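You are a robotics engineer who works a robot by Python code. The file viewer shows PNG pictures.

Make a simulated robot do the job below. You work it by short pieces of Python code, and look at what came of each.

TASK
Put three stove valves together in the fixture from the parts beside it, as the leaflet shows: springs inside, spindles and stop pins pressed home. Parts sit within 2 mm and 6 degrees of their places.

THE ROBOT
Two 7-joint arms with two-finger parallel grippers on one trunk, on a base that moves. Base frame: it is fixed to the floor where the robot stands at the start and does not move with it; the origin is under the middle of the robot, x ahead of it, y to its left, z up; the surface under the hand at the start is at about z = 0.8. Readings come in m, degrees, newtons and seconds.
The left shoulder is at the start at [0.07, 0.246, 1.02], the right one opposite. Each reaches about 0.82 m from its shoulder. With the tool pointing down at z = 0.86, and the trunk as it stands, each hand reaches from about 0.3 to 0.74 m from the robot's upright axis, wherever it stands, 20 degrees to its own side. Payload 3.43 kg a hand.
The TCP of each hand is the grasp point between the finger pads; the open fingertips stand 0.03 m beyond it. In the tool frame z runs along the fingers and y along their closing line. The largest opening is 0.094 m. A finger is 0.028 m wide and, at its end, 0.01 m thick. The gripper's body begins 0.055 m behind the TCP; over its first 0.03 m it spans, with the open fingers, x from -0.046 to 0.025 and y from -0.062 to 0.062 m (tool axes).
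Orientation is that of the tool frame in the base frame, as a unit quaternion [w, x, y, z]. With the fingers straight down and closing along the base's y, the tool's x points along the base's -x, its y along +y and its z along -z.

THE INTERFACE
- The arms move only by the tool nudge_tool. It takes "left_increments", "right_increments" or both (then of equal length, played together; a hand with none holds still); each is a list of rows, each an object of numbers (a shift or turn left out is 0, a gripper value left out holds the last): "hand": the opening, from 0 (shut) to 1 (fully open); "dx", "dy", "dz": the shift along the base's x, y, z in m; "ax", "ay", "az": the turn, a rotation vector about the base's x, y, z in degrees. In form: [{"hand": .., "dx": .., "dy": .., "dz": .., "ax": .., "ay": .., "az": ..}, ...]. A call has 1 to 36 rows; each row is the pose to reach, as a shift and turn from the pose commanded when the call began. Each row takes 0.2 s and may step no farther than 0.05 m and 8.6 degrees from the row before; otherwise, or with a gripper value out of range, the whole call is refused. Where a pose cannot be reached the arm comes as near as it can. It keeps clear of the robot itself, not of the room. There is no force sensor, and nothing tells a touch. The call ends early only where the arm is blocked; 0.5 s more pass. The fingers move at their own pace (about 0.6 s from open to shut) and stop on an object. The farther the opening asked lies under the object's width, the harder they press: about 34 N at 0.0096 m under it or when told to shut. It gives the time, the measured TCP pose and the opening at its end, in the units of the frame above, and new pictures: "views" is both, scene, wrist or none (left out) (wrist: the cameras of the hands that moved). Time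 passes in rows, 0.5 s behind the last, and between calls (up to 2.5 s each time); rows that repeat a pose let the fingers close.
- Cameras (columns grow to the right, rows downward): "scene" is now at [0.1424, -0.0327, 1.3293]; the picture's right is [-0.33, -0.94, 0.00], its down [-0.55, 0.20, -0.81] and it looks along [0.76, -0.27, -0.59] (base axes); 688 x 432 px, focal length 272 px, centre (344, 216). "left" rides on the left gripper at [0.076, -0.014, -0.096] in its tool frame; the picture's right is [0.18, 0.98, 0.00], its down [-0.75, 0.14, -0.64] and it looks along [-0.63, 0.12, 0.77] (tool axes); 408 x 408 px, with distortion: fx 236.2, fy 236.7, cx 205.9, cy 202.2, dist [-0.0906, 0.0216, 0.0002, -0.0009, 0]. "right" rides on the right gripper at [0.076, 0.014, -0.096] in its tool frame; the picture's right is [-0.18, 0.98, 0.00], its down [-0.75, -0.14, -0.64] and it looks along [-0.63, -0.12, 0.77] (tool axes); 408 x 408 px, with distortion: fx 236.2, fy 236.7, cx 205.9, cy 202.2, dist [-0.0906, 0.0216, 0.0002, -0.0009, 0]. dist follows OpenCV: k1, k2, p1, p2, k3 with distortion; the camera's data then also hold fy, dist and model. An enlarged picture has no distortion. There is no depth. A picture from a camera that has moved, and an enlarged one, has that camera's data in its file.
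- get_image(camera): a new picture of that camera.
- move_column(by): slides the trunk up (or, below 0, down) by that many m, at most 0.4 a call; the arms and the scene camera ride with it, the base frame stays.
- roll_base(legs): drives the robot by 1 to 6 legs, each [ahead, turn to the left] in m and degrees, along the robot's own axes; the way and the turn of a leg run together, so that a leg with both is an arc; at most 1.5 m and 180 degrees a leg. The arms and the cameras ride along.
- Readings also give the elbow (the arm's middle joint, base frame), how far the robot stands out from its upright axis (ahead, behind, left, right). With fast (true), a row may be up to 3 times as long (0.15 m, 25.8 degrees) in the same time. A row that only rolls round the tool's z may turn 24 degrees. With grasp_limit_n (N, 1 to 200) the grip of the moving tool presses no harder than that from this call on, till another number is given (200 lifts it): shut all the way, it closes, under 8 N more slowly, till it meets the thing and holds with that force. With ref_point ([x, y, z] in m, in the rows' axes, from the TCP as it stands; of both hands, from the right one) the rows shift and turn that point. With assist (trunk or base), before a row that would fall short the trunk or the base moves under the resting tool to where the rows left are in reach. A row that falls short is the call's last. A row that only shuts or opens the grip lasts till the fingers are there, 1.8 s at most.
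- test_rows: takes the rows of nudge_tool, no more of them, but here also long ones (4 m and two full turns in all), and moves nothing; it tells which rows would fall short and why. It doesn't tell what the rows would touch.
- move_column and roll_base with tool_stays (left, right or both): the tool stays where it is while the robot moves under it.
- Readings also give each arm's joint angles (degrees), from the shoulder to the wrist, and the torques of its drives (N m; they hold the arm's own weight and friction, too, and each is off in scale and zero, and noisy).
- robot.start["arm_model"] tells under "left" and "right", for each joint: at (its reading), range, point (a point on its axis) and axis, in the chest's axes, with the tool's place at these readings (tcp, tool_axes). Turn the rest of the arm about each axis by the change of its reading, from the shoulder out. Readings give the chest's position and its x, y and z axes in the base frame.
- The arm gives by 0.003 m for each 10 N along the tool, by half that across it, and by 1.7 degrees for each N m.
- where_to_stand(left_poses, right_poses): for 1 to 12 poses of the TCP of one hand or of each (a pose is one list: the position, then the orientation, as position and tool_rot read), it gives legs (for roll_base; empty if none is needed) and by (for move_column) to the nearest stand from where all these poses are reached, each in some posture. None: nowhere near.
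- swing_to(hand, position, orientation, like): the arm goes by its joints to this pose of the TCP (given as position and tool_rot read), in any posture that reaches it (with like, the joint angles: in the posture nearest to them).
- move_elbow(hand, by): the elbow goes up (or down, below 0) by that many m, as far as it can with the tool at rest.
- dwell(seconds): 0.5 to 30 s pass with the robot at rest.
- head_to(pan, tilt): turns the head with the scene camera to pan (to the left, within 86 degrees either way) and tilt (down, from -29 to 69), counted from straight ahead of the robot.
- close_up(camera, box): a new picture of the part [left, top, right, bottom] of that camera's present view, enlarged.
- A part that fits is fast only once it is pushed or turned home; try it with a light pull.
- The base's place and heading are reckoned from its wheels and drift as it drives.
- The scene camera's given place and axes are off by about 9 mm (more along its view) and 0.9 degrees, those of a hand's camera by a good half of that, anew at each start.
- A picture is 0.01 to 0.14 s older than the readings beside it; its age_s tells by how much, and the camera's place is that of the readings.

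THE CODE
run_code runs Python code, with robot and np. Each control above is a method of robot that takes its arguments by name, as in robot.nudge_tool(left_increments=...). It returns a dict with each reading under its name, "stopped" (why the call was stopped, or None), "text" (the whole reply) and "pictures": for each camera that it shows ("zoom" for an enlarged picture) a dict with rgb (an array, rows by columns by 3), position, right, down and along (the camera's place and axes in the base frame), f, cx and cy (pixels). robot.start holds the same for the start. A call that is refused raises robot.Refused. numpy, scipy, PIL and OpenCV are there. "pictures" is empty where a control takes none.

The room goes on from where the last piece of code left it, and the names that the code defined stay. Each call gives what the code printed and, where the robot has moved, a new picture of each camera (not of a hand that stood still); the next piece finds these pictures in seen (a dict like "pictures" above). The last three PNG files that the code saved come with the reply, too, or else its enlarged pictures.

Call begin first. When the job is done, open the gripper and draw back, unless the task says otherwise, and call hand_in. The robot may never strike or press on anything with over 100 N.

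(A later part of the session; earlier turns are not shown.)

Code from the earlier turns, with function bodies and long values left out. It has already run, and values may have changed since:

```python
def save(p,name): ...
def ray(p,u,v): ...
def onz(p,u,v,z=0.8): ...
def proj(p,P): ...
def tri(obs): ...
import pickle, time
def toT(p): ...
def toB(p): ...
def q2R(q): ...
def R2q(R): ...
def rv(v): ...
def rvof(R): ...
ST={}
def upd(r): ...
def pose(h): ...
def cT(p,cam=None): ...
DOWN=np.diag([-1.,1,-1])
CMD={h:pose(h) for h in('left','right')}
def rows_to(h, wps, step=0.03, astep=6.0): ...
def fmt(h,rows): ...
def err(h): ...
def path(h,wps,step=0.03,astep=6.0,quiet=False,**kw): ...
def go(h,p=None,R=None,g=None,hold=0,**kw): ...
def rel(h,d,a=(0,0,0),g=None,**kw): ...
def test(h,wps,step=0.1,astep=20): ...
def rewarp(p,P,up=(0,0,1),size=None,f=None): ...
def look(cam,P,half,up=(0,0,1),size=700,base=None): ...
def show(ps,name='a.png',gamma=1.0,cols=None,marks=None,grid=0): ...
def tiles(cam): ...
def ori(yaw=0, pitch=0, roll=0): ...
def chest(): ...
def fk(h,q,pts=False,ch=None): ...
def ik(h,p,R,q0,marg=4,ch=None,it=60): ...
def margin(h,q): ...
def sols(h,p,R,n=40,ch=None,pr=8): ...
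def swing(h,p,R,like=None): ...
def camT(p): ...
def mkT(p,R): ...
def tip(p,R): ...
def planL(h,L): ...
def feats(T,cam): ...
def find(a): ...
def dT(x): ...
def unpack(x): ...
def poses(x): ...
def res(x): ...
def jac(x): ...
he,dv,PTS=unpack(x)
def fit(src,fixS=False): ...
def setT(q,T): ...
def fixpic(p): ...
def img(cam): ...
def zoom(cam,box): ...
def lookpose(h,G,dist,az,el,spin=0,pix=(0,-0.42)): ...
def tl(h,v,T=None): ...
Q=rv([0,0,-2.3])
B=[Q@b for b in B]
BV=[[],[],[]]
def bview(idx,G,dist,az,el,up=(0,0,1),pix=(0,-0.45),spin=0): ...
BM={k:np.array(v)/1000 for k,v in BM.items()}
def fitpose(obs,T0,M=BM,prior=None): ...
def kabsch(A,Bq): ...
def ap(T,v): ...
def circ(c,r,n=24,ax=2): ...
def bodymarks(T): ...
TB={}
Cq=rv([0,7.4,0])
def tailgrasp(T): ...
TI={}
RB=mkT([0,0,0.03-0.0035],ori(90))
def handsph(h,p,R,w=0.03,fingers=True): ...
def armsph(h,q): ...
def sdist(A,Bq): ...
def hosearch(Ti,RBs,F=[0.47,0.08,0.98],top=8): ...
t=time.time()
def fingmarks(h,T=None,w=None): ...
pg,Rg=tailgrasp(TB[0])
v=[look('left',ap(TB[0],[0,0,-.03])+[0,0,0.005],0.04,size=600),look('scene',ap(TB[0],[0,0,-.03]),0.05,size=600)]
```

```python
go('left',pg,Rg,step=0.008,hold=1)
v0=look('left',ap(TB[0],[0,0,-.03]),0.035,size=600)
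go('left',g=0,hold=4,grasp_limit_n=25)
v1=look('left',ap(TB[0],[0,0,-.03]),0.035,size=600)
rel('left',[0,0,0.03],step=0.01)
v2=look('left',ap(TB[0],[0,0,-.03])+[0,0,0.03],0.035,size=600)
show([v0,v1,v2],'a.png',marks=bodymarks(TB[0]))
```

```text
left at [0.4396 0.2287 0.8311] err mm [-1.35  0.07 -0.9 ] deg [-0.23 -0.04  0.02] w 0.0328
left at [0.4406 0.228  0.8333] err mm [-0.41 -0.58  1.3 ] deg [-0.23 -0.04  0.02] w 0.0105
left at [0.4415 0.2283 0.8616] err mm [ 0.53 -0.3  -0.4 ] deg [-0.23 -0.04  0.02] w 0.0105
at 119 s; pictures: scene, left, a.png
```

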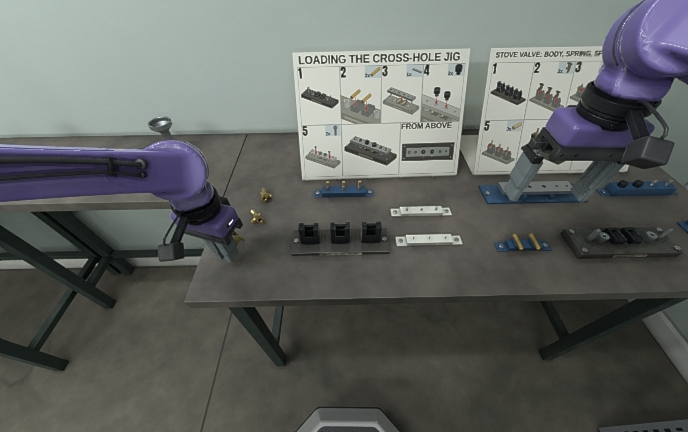

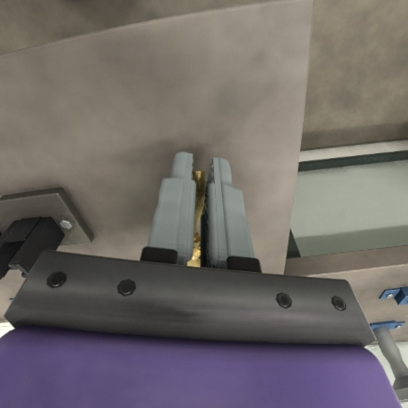

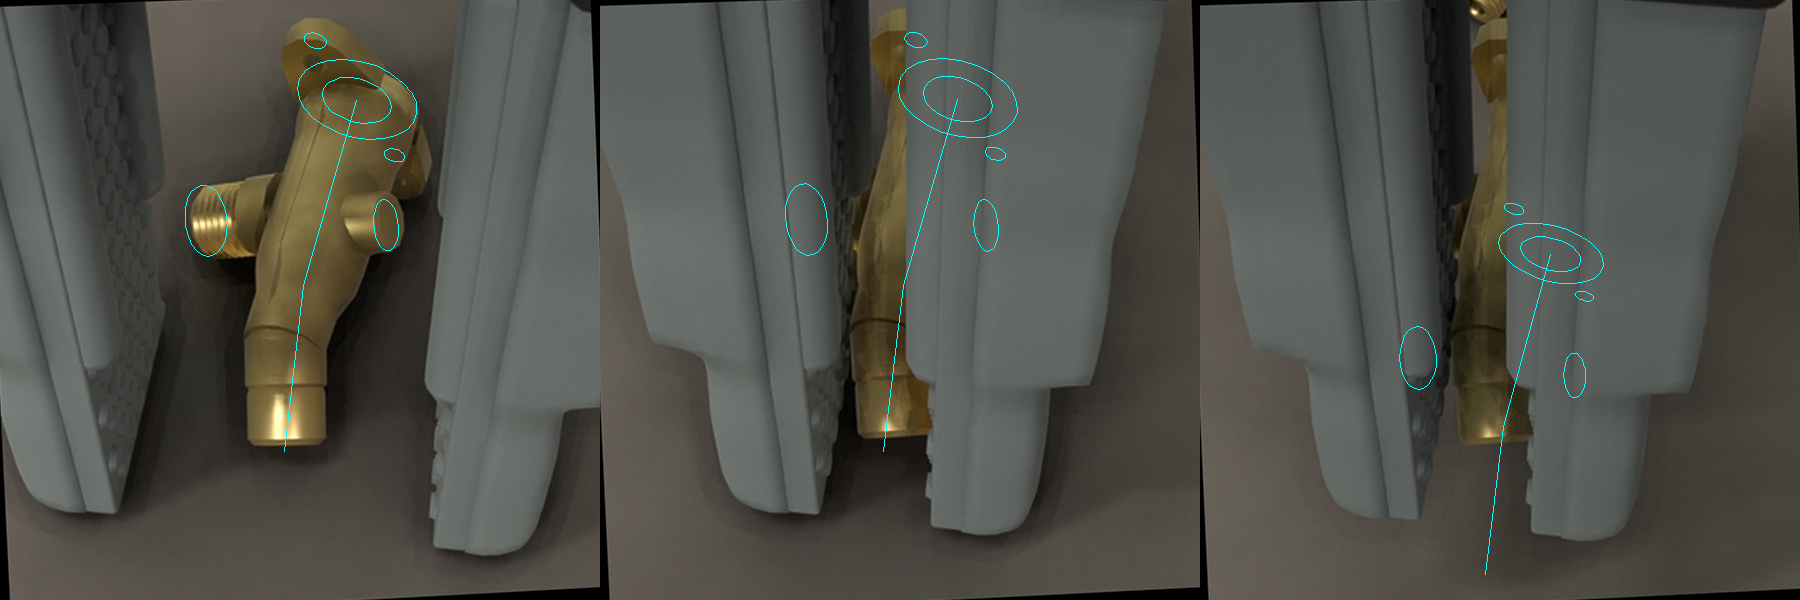

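```python
F=np.array([0.47,0.08,0.98])
def hoposes(Ti,psi):
    Tb=mkT(F,rv([20,-20,0])@rv([0,0,psi]));return Tb,Tb@np.linalg.inv(Ti),Tb@RB
Tb,TL,TRr=hoposes(TI[0],140)
wl=[([0.45,0.22,0.97],Rg,None),(TL[:3,3]+[0,0.04,0.0],TL[:3,:3],None),(TL[:3,3],TL[:3,:3],None,1)]
wr=[([0.46,-0.2,1.05],ori(115),0.35),([0.47,-0.1,1.06],TRr[:3,:3],None),(TRr[:3,3]-0.04*TRr[:3,2],TRr[:3,:3],None,1)]
r1=test('left',wl)
path('left',wl)
r2=test('right',wr)
if 'every row' in r2['text']: path('right',wr)
print(ST['left_joint angles'],ST['right_joint angles'])
```

```text
every row is in reach
left at [0.4847 0.1142 0.9555] err mm [0.11 0.54 0.13] deg [-0.01  0.13  0.1 ] w 0.0
right hand would fall short: row 10, 11, 12, 13, 14, 15 (row 10: joint 1, 7 at its end (1 is at the shoulder); short by 0.003 m and 43.0 degrees; another posture of the arm reaches the last pose; with assist the robot looks for a place from which the rows are in reach)
[120.8, 59.1, 59.0, 104.5, -2.4, -66.3, -67.9] [156.4, 56.7, 41.5, 105.7, -19.5, -114.4, 73.7]
at 124 s; pictures: scene, left
```

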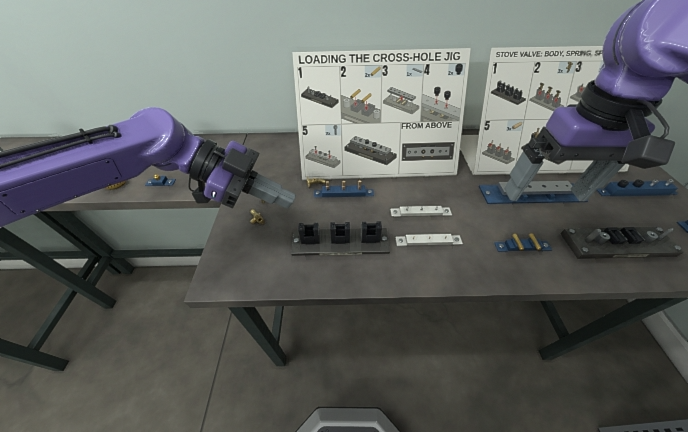

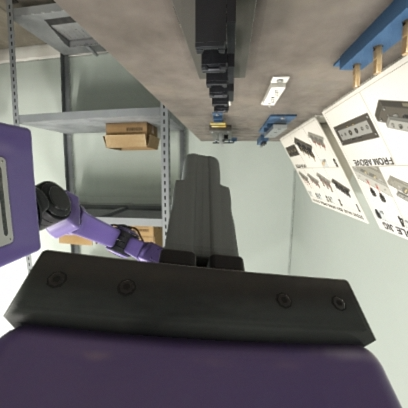

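```python
z1=zoom('scene',[230,160,390,260])
go('left',[0.52,0.14,1.0],ori(0,10),g=1)
z2=look('left',[0.64,0.1,0.81],0.13,size=800)
show(z1,'a.png');show(z2,'b.png',grid=100)
```

```text
left at [0.5213 0.1404 0.9996] err mm [ 1.28  0.44 -0.4 ] deg [-0.03  0.09  0.11] w 0.0939
at 129 s; pictures: scene, left, a.png, b.png
```

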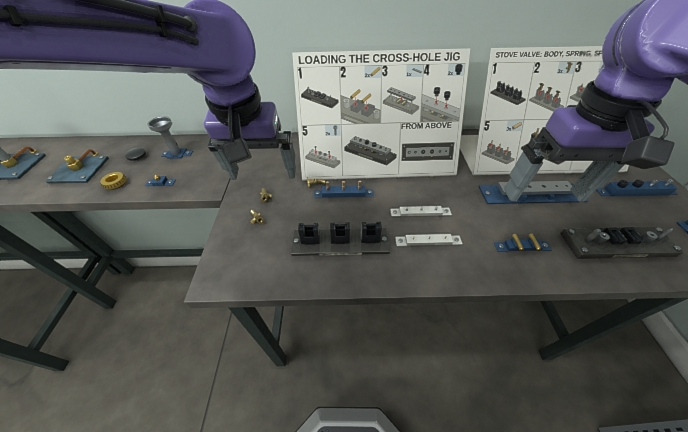

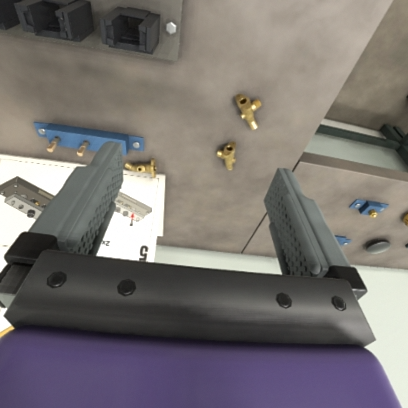

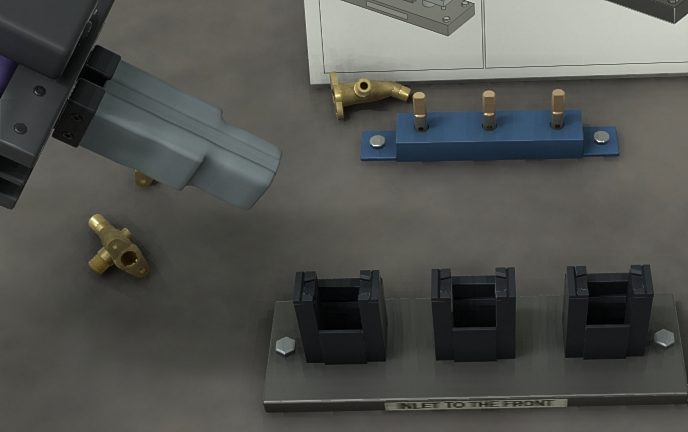

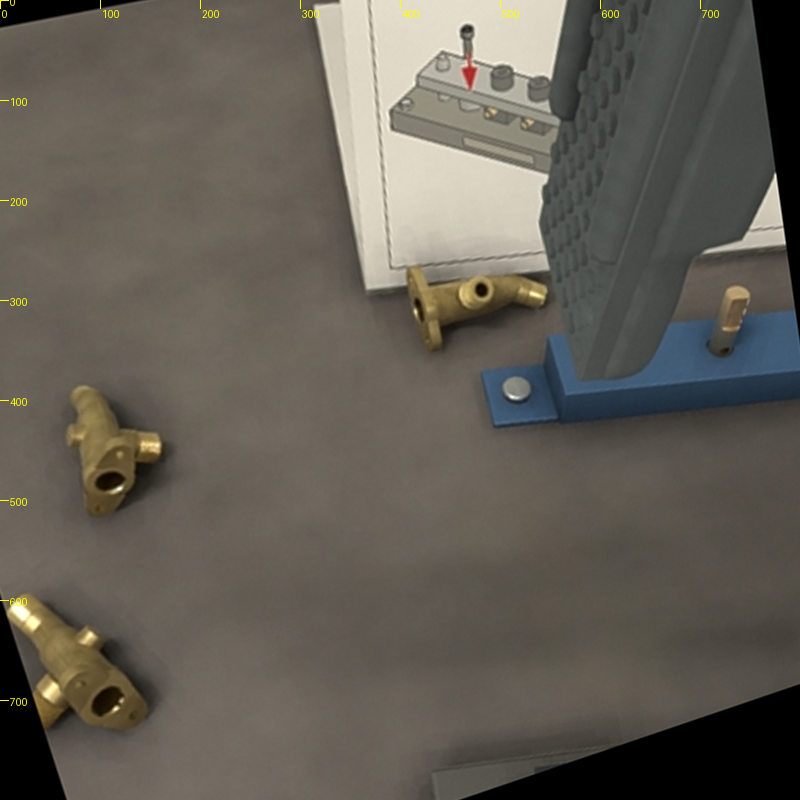

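```python
b0=onz(z2,470,303,0.808);print(b0)
B[0]=b0;BV[0]=[]
def bview(idx,G,dist,az,el,up=(0,0,1),pix=(0,-0.45),spin=0,half=0.04):
    p,R=lookpose('left',G,dist,az,el,spin,pix); print(p,tip(p,R))
    assert tip(p,R)[2]>0.85 and tip(p,R)[0]<0.68
    go('left',p,R,hold=1)
    for i in idx: BV[i].append(look('left',B[i],half,up=up,size=640))
bview([0],b0,0.21,0,65,pix=(0,-0.35))
bview([0],b0,0.23,-60,40,pix=(0,-0.35))
show(BV[0],'a.png',grid=100)
```

```text
[0.6818 0.0694 0.808 ]
[0.6837 0.0653 0.9063] [0.6858 0.0651 0.8763]
Traceback (most recent call last):
  File "code35", line 9, in <module>
    bview([0],b0,0.21,0,65,pix=(0,-0.35))
    ~~~~~^^^^^^^^^^^^^^^^^^^^^^^^^^^^^^^^
  File "code35", line 6, in bview
    assert tip(p,R)[2]>0.85 and tip(p,R)[0]<0.68
           ^^^^^^^^^^^^^^^^^^^^^^^^^^^^^^^^^^^^^
AssertionError
at 129 s; pictures: none, as the robot has not moved
```

```python
PP=PTS@Q.T; m=(PP[:,2]>0.81)&(PP[:,1]>-0.32)&(PP[:,0]>0.68)
for it in range(4):
    c=PP[m].mean(0);n=np.linalg.svd(PP[m]-c)[2][2];d=(PP-c)@n;m=np.abs(d)<[0.005,0.002,0.001,0.001][it]
if n[0]>0:n=-n
LEAF=(c,n);print(c,n,m.sum(),PP[m].min(0),PP[m].max(0))
for z in(0.8,0.85,0.9,1.0): print(z,c[0]-(n[1]*(0.07-c[1])+n[2]*(z-c[2]))/n[0])
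def leafclear(h,p,R,w):
    S=handsph(h,p,R,w);return (((S[:,:3]-LEAF[0])@LEAF[1])-S[:,3]).min()
def bview(idx,G,dist,az,el,up=(0,0,1),pix=(0,-0.45),spin=0,half=0.04):
    p,R=lookpose('left',G,dist,az,el,spin,pix); print(p,tip(p,R),leafclear('left',p,R,0.094))
    assert tip(p,R)[2]>0.86 and leafclear('left',p,R,0.094)>0.02
    go('left',p,R,hold=1)
    for i in idx: BV[i].append(look('left',B[i],half,up=up,size=640))
bview([0],b0,0.27,0,62,pix=(0,-0.3))
bview([0],b0,0.25,-50,40,pix=(0,-0.3))
show(BV[0],'a.png',grid=100)
```

```text
[ 0.7573 -0.0997  0.9078] [-0.8656 -0.0154  0.5005] 588 [ 0.6946 -0.4533  0.8047] [0.8422 0.1068 1.0532]
0.8 0.6919651164699604
0.85 0.7208782277745436
0.9 0.749791339079127
1.0 0.8076175616882935
[0.6463 0.0653 0.955 ] [0.6486 0.0651 0.9251] 0.08035026520623717
left at [0.6466 0.0663 0.9542] err mm [ 0.28  1.01 -0.78] deg [-0.28 -0.06  0.09] w 0.0939
[0.6319 0.1224 0.9181] [0.6403 0.112  0.8913] 0.04755937872996208
left at [0.6323 0.122  0.9179] err mm [ 0.37 -0.38 -0.25] deg [-0.18 -0.02  0.04] w 0.0939
at 133 s; pictures: scene, left, a.png
```

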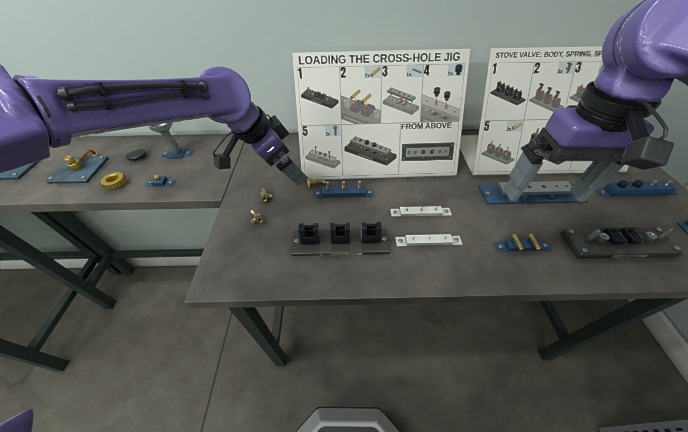

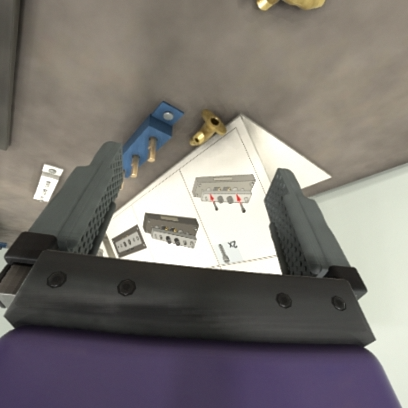

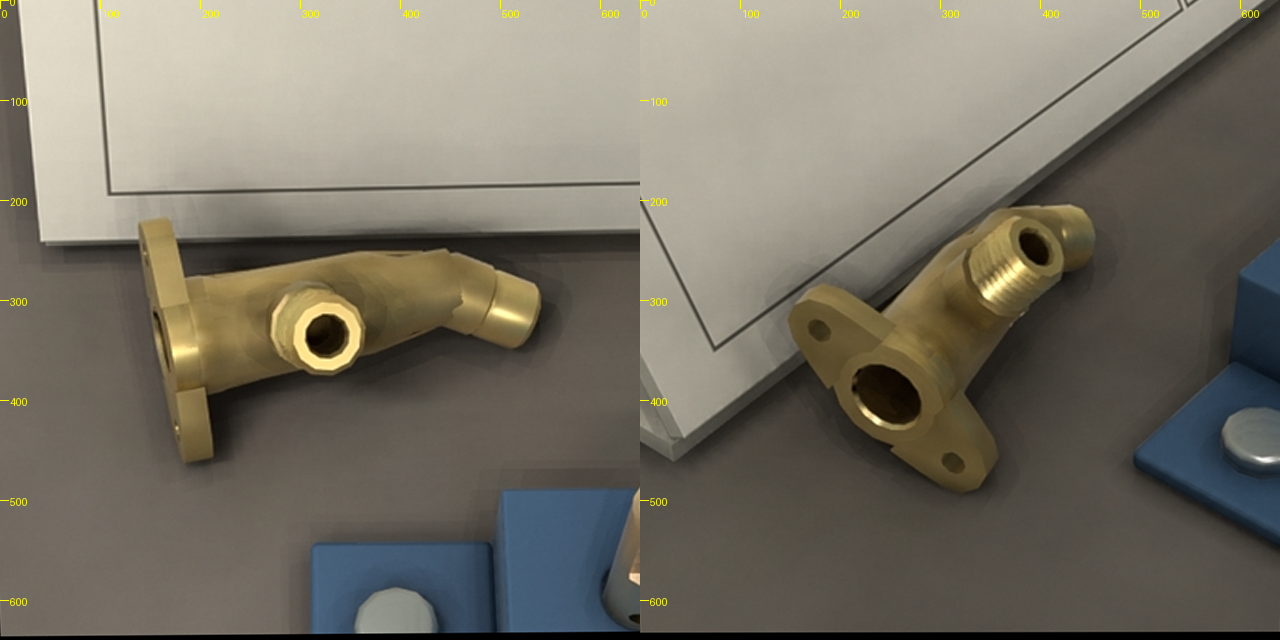

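```python
obs=[(BV[0][0],'bore',162,340),(BV[0][0],'hm',146,259),(BV[0][0],'hp',177,428),(BV[0][0],'inl',326,334),(BV[0][0],'noz',528,316),
(BV[0][1],'bore',247,397),(BV[0][1],'hm',180,330),(BV[0][1],'hp',314,462),(BV[0][1],'inl',394,245)]
R0=np.array([[0.5,0,-0.866],[-0.866,0,-0.5],[0,1,0]]).T;print(np.linalg.det(R0))
TB[0]=fitpose(obs,mkT([0.68,0.088,0.81],R0));print(TB[0])
show(BV[0],'a.png',marks=bodymarks(TB[0]))
for sg in(1,-1):
    zl=np.array([1.,0,0]);xl=np.array([0,0,sg*1.]);Rl=np.array([xl,np.cross(zl,xl),zl]).T
    GL=mkT([-0.0075-0.03,0,-0.0168-0.005],Rl);TL=TB[0]@GL
    q,ok=ik('left',TL[:3,3],TL[:3,:3],[110,20,70,70,-50,-90,0 if sg>0 else 160]);print(sg,TL[:3,3],q.round(0),ok,leafclear('left',TL[:3,3],TL[:3,:3],0.018))
    o=hosearch(np.linalg.inv(GL),{90:RB},top=5)
```

```text
0.999956
rms mm 0.32
[[ 0.5458 -0.7994 -0.251   0.6767]
 [ 0.224  -0.1494  0.9631  0.0888]
 [-0.8074 -0.5819  0.0975  0.8116]
 [ 0.      0.      0.      1.    ]]
1 [0.6617 0.0594 0.8397] [109.  10.  58.  75. -80. -78.  16.] True 0.009497662551279155
39 90 -100 20 -20 0.05 0.941 [131.  58.  45. 105.  17. -66.  90.] [129.  16.  76. 100. -51. -69. 110.]
35 90 -100 20 0 0.05 0.943 [132.  55.  40. 103.  26. -72. 104.] [121.  12.  79.  83. -26. -85.  99.]
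28 90 -100 35 0 0.05 0.952 [142.  48.  35. 102.  19. -73. 116.] [115.  22.  83.  92. -33. -70.  92.]
27 90 -100 35 -20 0.05 0.952 [143.  53.  39. 106.   7. -65. 103.] [122.  26.  78. 108. -61. -54. 106.]
24 90 -100 0 -20 0.05 0.898 [113.  60.  54. 101.  35. -73.  72.] [134.   1.  72.  86. -37. -90. 113.]
-1 [0.6617 0.0594 0.8397] [130. -19.  13.  74. -31. -41. 168.] False 0.009497662551279155
42 90 -100 35 0 0.064 0.938 [106.  61.  82. 102.  -8. -81. -39.] [115.  22.  83.  92. -33. -70.  92.]
39 90 -100 20 -20 0.064 0.898 [ 94.  66.  89. 105.  -6. -71. -70.] [129.  16.  76. 100. -51. -69. 110.]
36 90 -100 35 -20 0.064 0.945 [106.  63.  84. 106. -17. -75. -53.] [122.  26.  78. 108. -61. -54. 106.]
35 90 -100 20 0 0.064 0.889 [ 95.  65.  87. 103.   1. -74. -55.] [121.  12.  79.  83. -26. -85.  99.]
24 90 -100 0 -20 0.064 0.841 [ 77.  64.  98. 101.  11. -72. -91.] [134.   1.  72.  86. -37. -90. 113.]
at 133 s; pictures: a.png
```

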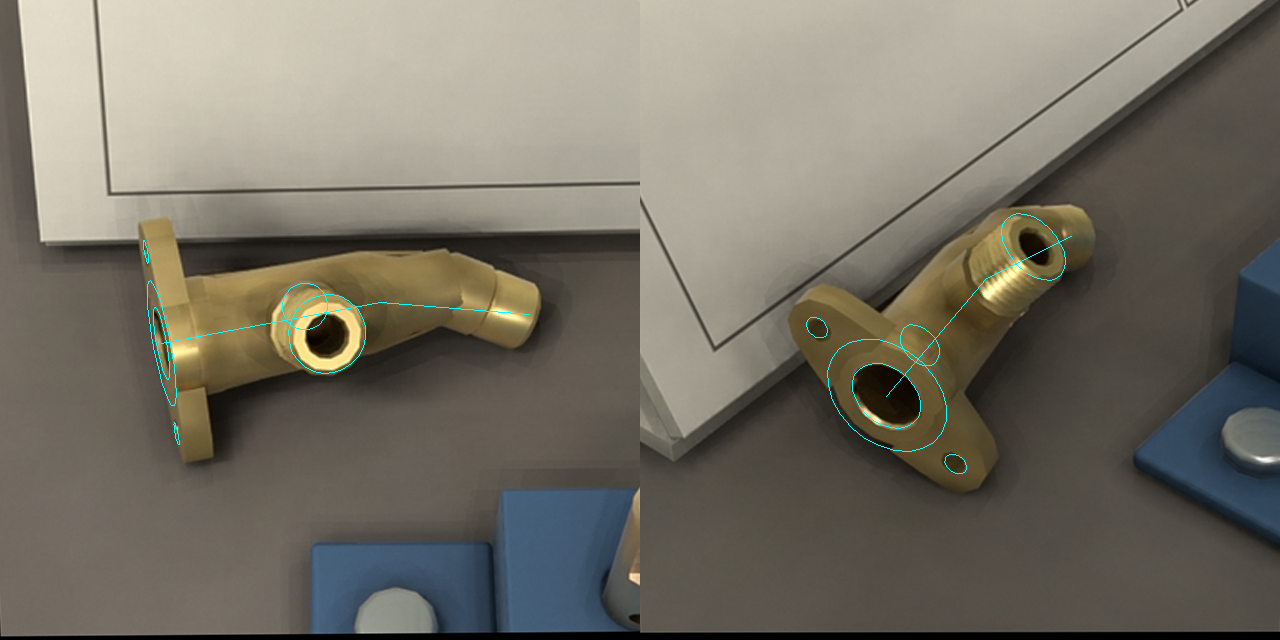

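```python
SPV=[look('left',[0.645,0.0,0.825],0.07,size=900)]
p,R=lookpose('left',[0.645,0.0,0.825],0.22,0,45,0,(0,-0.35));print(tip(p,R),leafclear('left',p,R,0.094))
go('left',p,R,hold=1)
SPV.append(look('left',[0.645,0.0,0.825],0.07,size=900))
show(SPV,'a.png',grid=100)
```

```text
[ 0.6183 -0.0044  0.8977] 0.09940925221113667
left at [ 0.6069 -0.0039  0.9249] err mm [ 0.8   0.3  -0.16] deg [0.12 0.02 0.2 ] w 0.0939
at 135 s; pictures: scene, left, a.png
```

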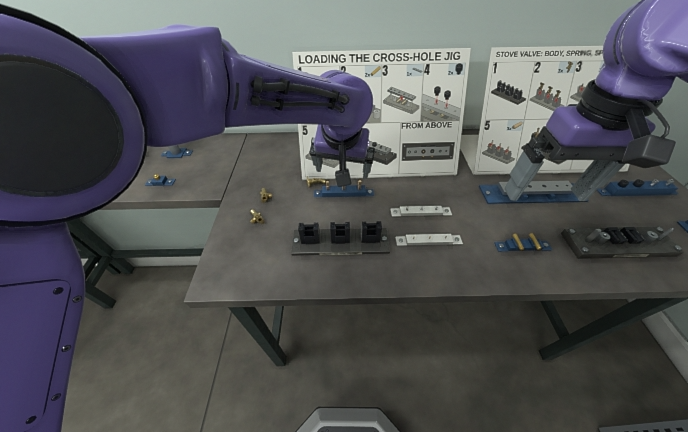

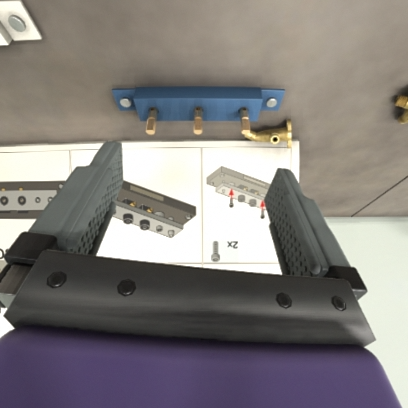

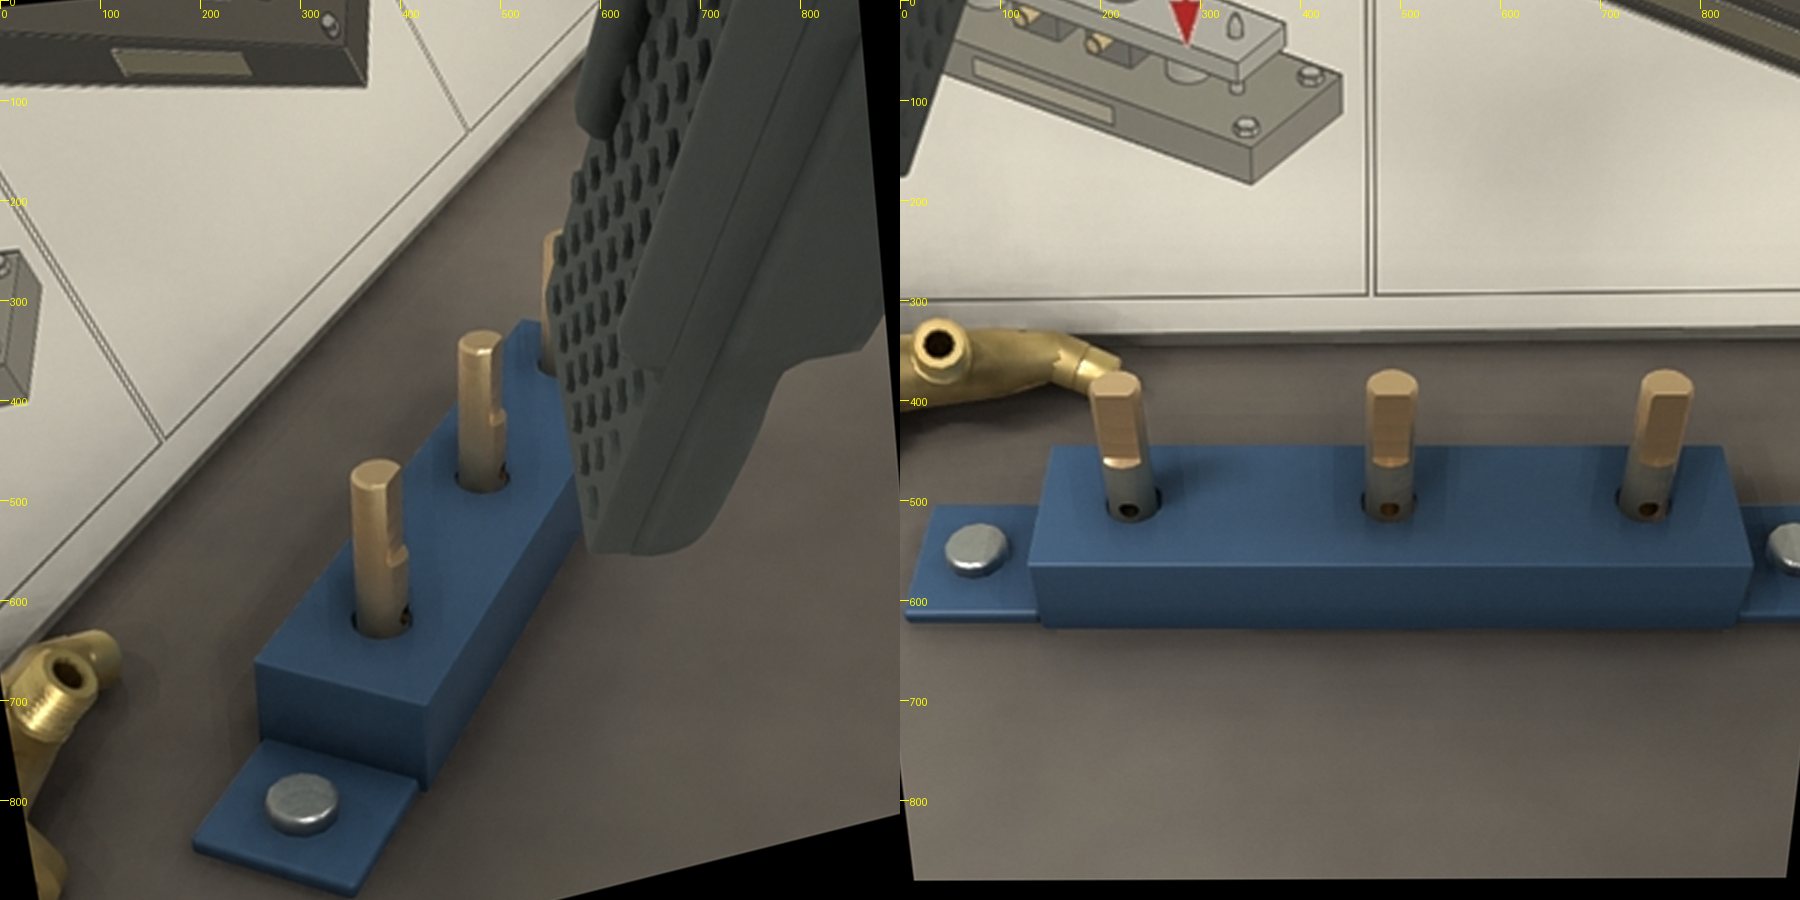

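```python
for n,a,b in[('rackFL',(428,706),(129,565)),('rackBL',(255,660),(151,447)),('rackFLbot',(425,792),(138,627)),('sp1top',(377,474),(216,383)),('sp1hole',(405,617),(229,510)),('sp2top',(481,342),(492,382)),('sp2hole',(503,471),(490,510)),('bolt',(302,797),(76,545)),('inl',(68,676),(39,345))]:
    print(n,*tri([(SPV[0],*a),(SPV[1],*b)]))
print(onz(SPV[1],767,382,0.8385))
def fingerpts(T,w):
    pts=[]
    for z in np.linspace(0.03,-0.055,35):
        th=0.010 if z>0.001 else 0.017+(0.001-z)*0.08
        for x in np.linspace(-.0145,.0145,9):
            for s in(-1,1):
                for y in(0,th/2,th): pts.append([x,s*(w/2+y),z])
    for z in np.linspace(-.055,-.12,8):
        for x in np.linspace(-.046,.025 if z>-0.085 else .04,8):
            for y in np.linspace(-.062,.062,13): pts.append([x,y,z])
    return ap(T,np.array(pts))
def boxd(P,lo,hi): return np.linalg.norm(np.maximum(np.maximum(np.array(lo)-P,P-np.array(hi)),0),axis=1).min()
zl=np.array([1.,0,0]);xl=np.array([0,0,1.]);Rl=np.array([xl,np.cross(zl,xl),zl]).T
for roll in(0,10,20):
  for off in(0.0,0.003,0.005):
    G0=mkT([-0.0125,0,-0.0168],np.eye(3));GL=G0@mkT([0,0,0],rv([0,0,roll]))@mkT([0.0045-0.03,0,-off],Rl);TL=TB[0]@GL
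    P=fingerpts(TL,0.016)
    print(roll,off,TL[:3,2].round(2),'spindle',round(boxd(P,[0.642,0.025,0.8],[0.650,0.033,0.84]),4),'rack',round(boxd(P,[0.634,-0.06,0.8],[0.657,0.043,0.814]),4),'leaf',round(((P-LEAF[0])@LEAF[1]).min(),4),'z',P[:,2].min().round(4))
```

```text
rackFL [0.6288 0.0486 0.8165] [0.0, 0.0]
rackBL [0.6542 0.049  0.8168] [0.27, 0.27]
rackFLbot [0.6288 0.0495 0.8016] [0.26, 0.26]
sp1top [0.6421 0.0341 0.8415] [0.13, 0.13]
sp1hole [0.6382 0.0343 0.8186] [0.02, 0.02]
sp2top [ 0.6423 -0.0062  0.8415] [0.11, 0.11]
sp2hole [ 0.6382 -0.0063  0.8187] [0.18, 0.18]
bolt [0.6418 0.061  0.8063] [0.13, 0.13]
inl [0.6705 0.0691 0.8245] [0.08, 0.08]
[ 0.6457 -0.0474  0.8385]
0 0.0 [ 0.55  0.22 -0.81] spindle 0.0113 rack 0.0083 leaf 0.0107 z 0.8045
0 0.003 [ 0.55  0.22 -0.81] spindle 0.0084 rack 0.0056 leaf 0.0099 z 0.8042
0 0.005 [ 0.55  0.22 -0.81] spindle 0.0065 rack 0.0041 leaf 0.0094 z 0.804
10 0.0 [ 0.4   0.19 -0.9 ] spindle 0.011 rack 0.009 leaf 0.0084 z 0.8068
10 0.003 [ 0.4   0.19 -0.9 ] spindle 0.008 rack 0.0067 leaf 0.0076 z 0.8065
10 0.005 [ 0.4   0.19 -0.9 ] spindle 0.006 rack 0.0055 leaf 0.0071 z 0.8063
20 0.0 [ 0.24  0.16 -0.96] spindle 0.0125 rack 0.0094 leaf 0.0065 z 0.8094
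20 0.003 [ 0.24  0.16 -0.96] spindle 0.0096 rack 0.0072 leaf 0.0058 z 0.8091
20 0.005 [ 0.24  0.16 -0.96] spindle 0.0077 rack 0.0061 leaf 0.0053 z 0.8089
at 135 s; pictures: none, as the robot has not moved
```

```python
SP=[np.array([0.6421,0.0341,0.8415]),np.array([0.6423,-0.0062,0.8415]),np.array([0.6425,-0.0466,0.8415])]
def clr(TL,w):
    P=fingerpts(TL,w)
    return 'spindle %.4f rack %.4f tab %.4f leaf %.4f z %.4f'%(min(boxd(P,[s[0]-.004,s[1]-.004,0.8],s+[.004,.004,0]) for s in SP),boxd(P,[0.6288,-0.062,0.8],[0.6545,0.049,0.8168]),boxd(P,[0.629,0.049,0.8],[0.6545,0.07,0.8063]),((P-LEAF[0])@LEAF[1]).min(),P[:,2].min())
def inletgrasp(roll,pit,off):
    return mkT([-0.0125,0,-0.0168],np.eye(3))@mkT([0,0,0],rv([0,0,roll])@rv([0,pit,0]))@mkT([0.0045-0.03,0,-off],Rl)
for roll in(0,10):
 for pit in(0,8):
  for off in(0.0,0.003,0.005):
    TL=TB[0]@inletgrasp(roll,pit,off)
    print(roll,pit,off,TL[:3,2].round(2),clr(TL,0.016),'|',clr(TL@mkT([0,0,-0.015],np.eye(3)),0.016))
```

```text
0 0 0.0 [ 0.55  0.22 -0.81] spindle 0.0057 rack 0.0028 tab 0.0057 leaf 0.0107 z 0.8045 | spindle 0.0056 rack 0.0028 tab 0.0108 leaf 0.0239 z 0.8166
0 0 0.003 [ 0.55  0.22 -0.81] spindle 0.0028 rack 0.0029 tab 0.0057 leaf 0.0099 z 0.8042 | spindle 0.0027 rack 0.0029 tab 0.0108 leaf 0.0231 z 0.8163
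0 0 0.005 [ 0.55  0.22 -0.81] spindle 0.0009 rack 0.0027 tab 0.0058 leaf 0.0094 z 0.8040 | spindle 0.0013 rack 0.0027 tab 0.0107 leaf 0.0226 z 0.8161
0 8 0.0 [ 0.58  0.09 -0.81] spindle 0.0108 rack 0.0037 tab 0.0056 leaf 0.0124 z 0.8057 | spindle 0.0113 rack 0.0037 tab 0.0117 leaf 0.0260 z 0.8179
0 8 0.003 [ 0.58  0.09 -0.81] spindle 0.0078 rack 0.0027 tab 0.0056 leaf 0.0120 z 0.8057 | spindle 0.0084 rack 0.0027 tab 0.0117 leaf 0.0256 z 0.8179
0 8 0.005 [ 0.58  0.09 -0.81] spindle 0.0058 rack 0.0029 tab 0.0058 leaf 0.0117 z 0.8058 | spindle 0.0065 rack 0.0029 tab 0.0118 leaf 0.0253 z 0.8179
10 0 0.0 [ 0.4   0.19 -0.9 ] spindle 0.0054 rack 0.0047 tab 0.0052 leaf 0.0084 z 0.8068 | spindle 0.0058 rack 0.0049 tab 0.0143 leaf 0.0204 z 0.8202
10 0 0.003 [ 0.4   0.19 -0.9 ] spindle 0.0026 rack 0.0049 tab 0.0052 leaf 0.0076 z 0.8065 | spindle 0.0033 rack 0.0050 tab 0.0143 leaf 0.0196 z 0.8199
10 0 0.005 [ 0.4   0.19 -0.9 ] spindle 0.0007 rack 0.0047 tab 0.0054 leaf 0.0071 z 0.8063 | spindle 0.0021 rack 0.0048 tab 0.0142 leaf 0.0191 z 0.8197
10 8 0.0 [ 0.43  0.06 -0.9 ] spindle 0.0106 rack 0.0051 tab 0.0052 leaf 0.0099 z 0.8078 | spindle 0.0115 rack 0.0063 tab 0.0153 leaf 0.0223 z 0.8213
10 8 0.003 [ 0.43  0.06 -0.9 ] spindle 0.0077 rack 0.0048 tab 0.0052 leaf 0.0095 z 0.8079 | spindle 0.0089 rack 0.0060 tab 0.0153 leaf 0.0219 z 0.8214
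10 8 0.005 [ 0.43  0.06 -0.9 ] spindle 0.0057 rack 0.0047 tab 0.0054 leaf 0.0092 z 0.8079 | spindle 0.0073 rack 0.0059 tab 0.0153 leaf 0.0216 z 0.8214
at 135 s; pictures: none, as the robot has not moved
```

```python
GL=inletgrasp(6,6,0.0045);TL=TB[0]@GL;print(clr(TL,0.016))
pg,Rg=TL[:3,3],TL[:3,:3]
w=[([0.6,0.06,0.95],CMD['left'][1],0.17),(pg-0.03*Rg[:,2]+[0,0,0.06],Rg,None),(pg-0.018*Rg[:,2]+[0,0,0.02],Rg,None)]
print([clr(mkT(x[0],x[1]),0.016) for x in w])
test('left',w+[(pg,Rg,None)])
path('left',w)
go('left',pg-0.018*Rg[:,2],step=0.008,hold=1)
v=[look('left',ap(TB[0],BM['inl']),0.035,size=700),look('scene',ap(TB[0],BM['inl']),0.06,size=700)]
show(v,'a.png',marks=bodymarks(TB[0])+fingmarks('left',(pg,Rg)))
```

```text
spindle 0.0047 rack 0.0041 tab 0.0056 leaf 0.0097 z 0.8071
['spindle 0.0849 rack 0.1040 tab 0.1142 leaf 0.1200 z 0.9156', 'spindle 0.0524 rack 0.0764 tab 0.0869 leaf 0.0654 z 0.8932', 'spindle 0.0124 rack 0.0260 tab 0.0365 leaf 0.0351 z 0.8427']
every row is in reach
left at [0.6539 0.0608 0.8766] err mm [-0.04 -0.04 -1.21] deg [ 0.01  0.32 -0.14] w 0.0158
left at [0.6546 0.0615 0.858 ] err mm [0.65 0.69 0.19] deg [ 0.01  0.32 -0.14] w 0.0158
at 141 s; pictures: scene, left, a.png
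```

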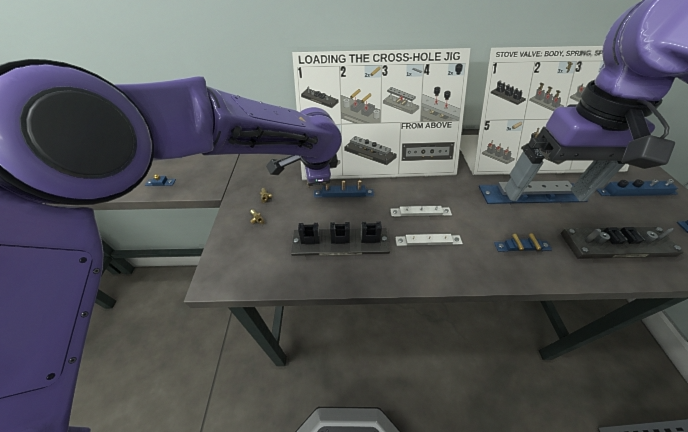

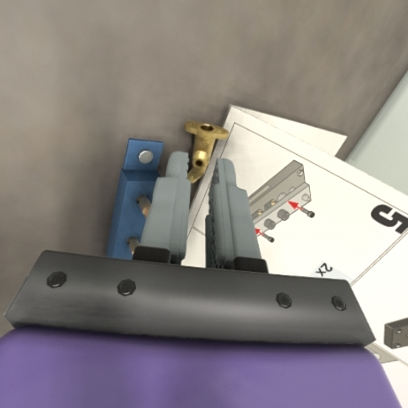

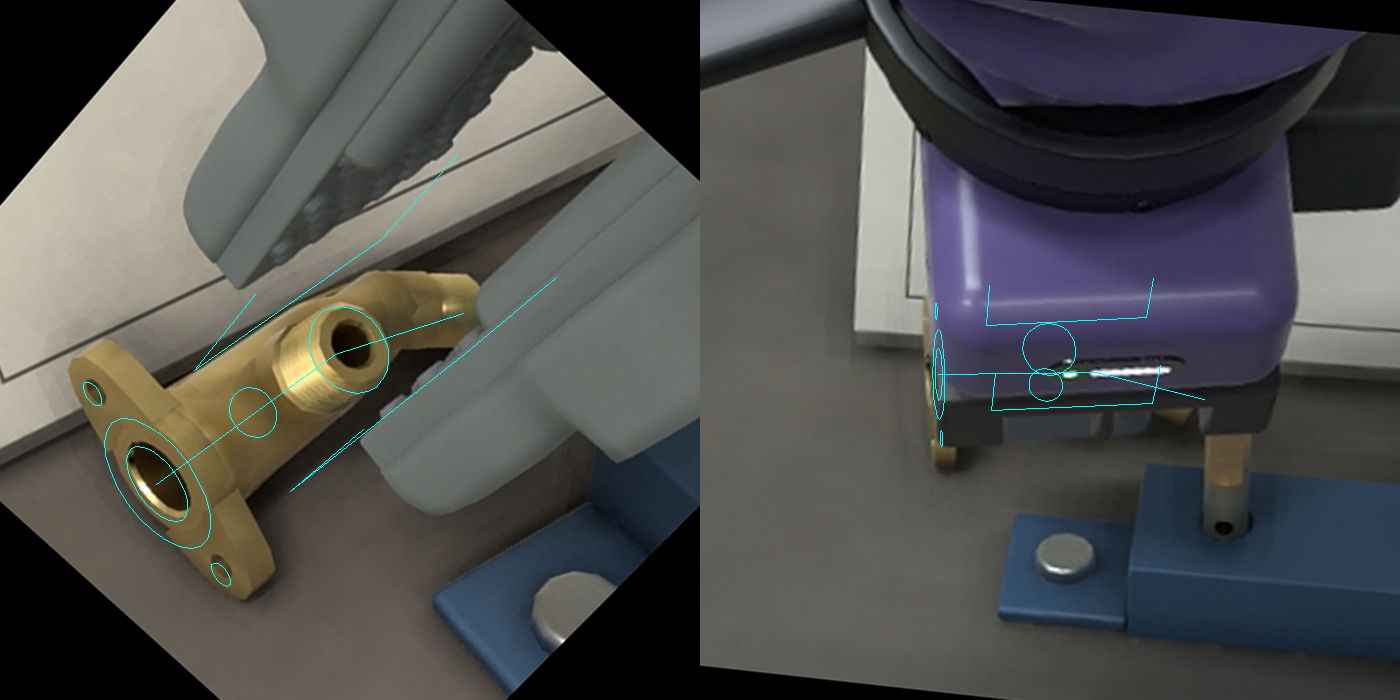

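```python
go('left',pg,step=0.005,hold=1)
go('left',g=0,hold=6,grasp_limit_n=12)
c=tl('left',[0.008,0,0.028],CMD['left'])
v=[look('left',c,0.03,size=600)]
rel('left',[-0.003,0.002,0.015],step=0.004)
c=tl('left',[0.008,0,0.028],CMD['left']);v.append(look('left',c,0.03,size=600))
upd(robot.dwell(seconds=6));print(ST['left_width'])
v.append(look('left',c,0.03,size=600))
show(v,'a.png',grid=100)
```

```text
left at [0.664  0.065  0.8429] err mm [1.39 2.22 0.73] deg [-0.02  0.22 -0.15] w 0.0158
left at [0.663  0.0637 0.8416] err mm [ 0.36  0.95 -0.57] deg [ 0.07  0.16 -0.07] w 0.008
left at [0.6605 0.0651 0.8581] err mm [0.85 0.36 0.93] deg [-0.03  0.19 -0.09] w 0.008
0.008
at 152 s; pictures: scene, left, a.png
```

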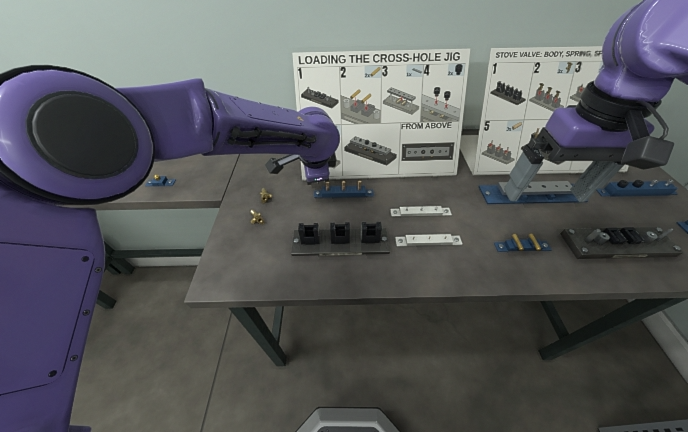

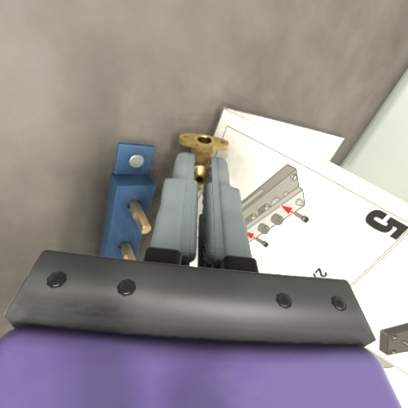

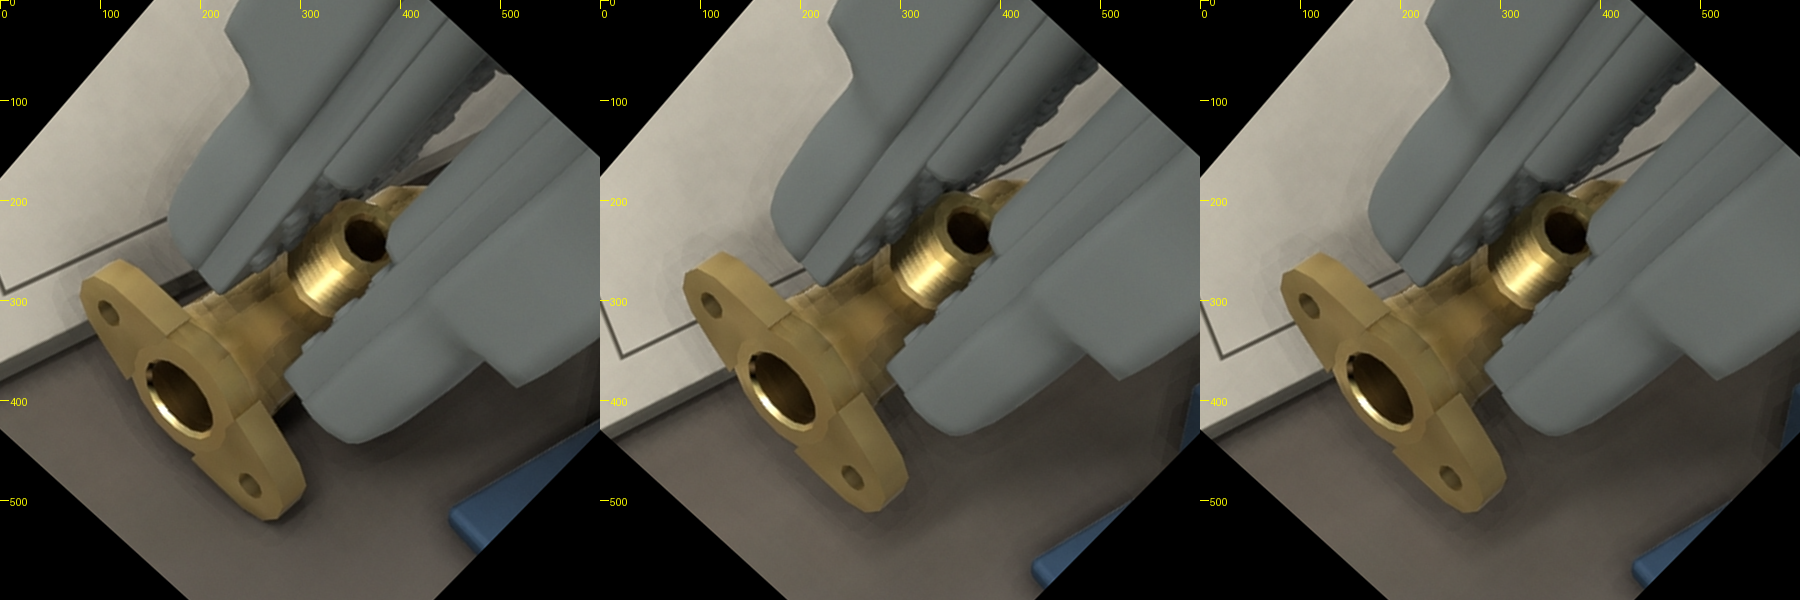

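```python
pv=v[2];Tt=mkT(*pv['tool'])
Tw=fitpose([(pv,'bore',182,392),(pv,'hm',109,306),(pv,'hp',250,477),(pv,'inl',366,233)],Tt@np.linalg.inv(GL),prior=[100,100,100,1,1,1])
Ti=np.linalg.inv(Tt)@Tw;print(Ti,np.linalg.inv(GL))
F=np.array([0.48,0.10,0.975])
Tb,TL,TRr=hoposes(Ti,-100)
def held(h,lo):
    if ST[h+'_width']<lo: raise RuntimeError('lost '+str(ST[h+'_width']))
rel('left',[-0.01,0.012,0.05],step=0.01);held('left',0.007)
go('left',[0.57,0.12,0.93],step=0.015);held('left',0.007)
print(TL[:3,3],TL[:3,2]);test('left',[(TL[:3,3],TL[:3,:3],None)])
Rm=rv(0.5*rvof(TL[:3,:3]@CMD['left'][1].T))@CMD['left'][1]
go('left',(CMD['left'][0]+TL[:3,3])/2,Rm,step=0.015,astep=4);held('left',0.007)
go('left',TL[:3,3],TL[:3,:3],step=0.015,astep=4);held('left',0.007)
wr=[([0.46,-0.1,1.06],TRr[:3,:3],0.3),(TRr[:3,3]-0.03*TRr[:3,2],TRr[:3,:3],None,1)]
test('right',wr)
```

```text
rms mm 0.13
[[ 0.1763 -0.011   0.9843  0.0202]
 [-0.0206 -0.9998 -0.0075 -0.0003]
 [ 0.9841 -0.0189 -0.1765  0.037 ]
 [ 0.      0.      0.      1.    ]] [[ 0.104   0.0109  0.9945  0.0225]
 [ 0.1045 -0.9945 -0.      0.0013]
 [ 0.9891  0.104  -0.1045  0.0361]
 [ 0.      0.      0.      1.    ]]
left at [0.6498 0.0777 0.9069] err mm [ 0.16  0.92 -0.27] deg [-0.03  0.19 -0.09] w 0.008
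left at [0.5709 0.1194 0.9302] err mm [ 0.87 -0.64  0.2 ] deg [-0.07  0.09 -0.11] w 0.008
[0.4893 0.1409 0.9789] [-0.0614 -0.8378 -0.5426]
every row is in reach
left at [0.5296 0.1308 0.9531] err mm [-0.04  0.36 -1.37] deg [-0.14 -0.35 -0.42] w 0.008
left at [0.4894 0.141  0.9773] err mm [ 0.15  0.07 -1.63] deg [0.01 0.09 0.18] w 0.008
every row is in reach
at 164 s; pictures: scene, left
```

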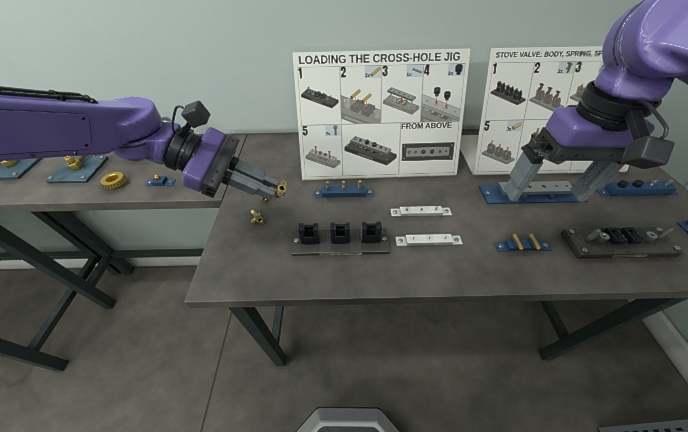

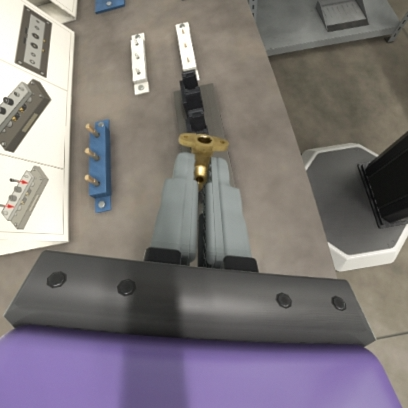

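```python
wr=[([0.46,-0.1,1.06],TRr[:3,:3],0.3),(TRr[:3,3]-0.06*TRr[:3,2],TRr[:3,:3],None)]
path('right',wr);go('right',TRr[:3,3]-0.02*TRr[:3,2],step=0.01,hold=1)
v=[look('right',F+[0,0,-0.005],0.035,size=700),look('left',F,0.035,size=700)]
show(v,'a.png',marks=bodymarks(Tb),grid=100)
```

```text
right at [0.4512 0.07   1.0512] err mm [ 0.19 -0.98  0.03] deg [-0.29 -0.21  0.19] w 0.0284
right at [0.4647 0.0843 1.0148] err mm [ 0.27 -0.15 -1.15] deg [-0.17 -0.22  0.27] w 0.0284
at 169 s; pictures: scene, right, a.png
```

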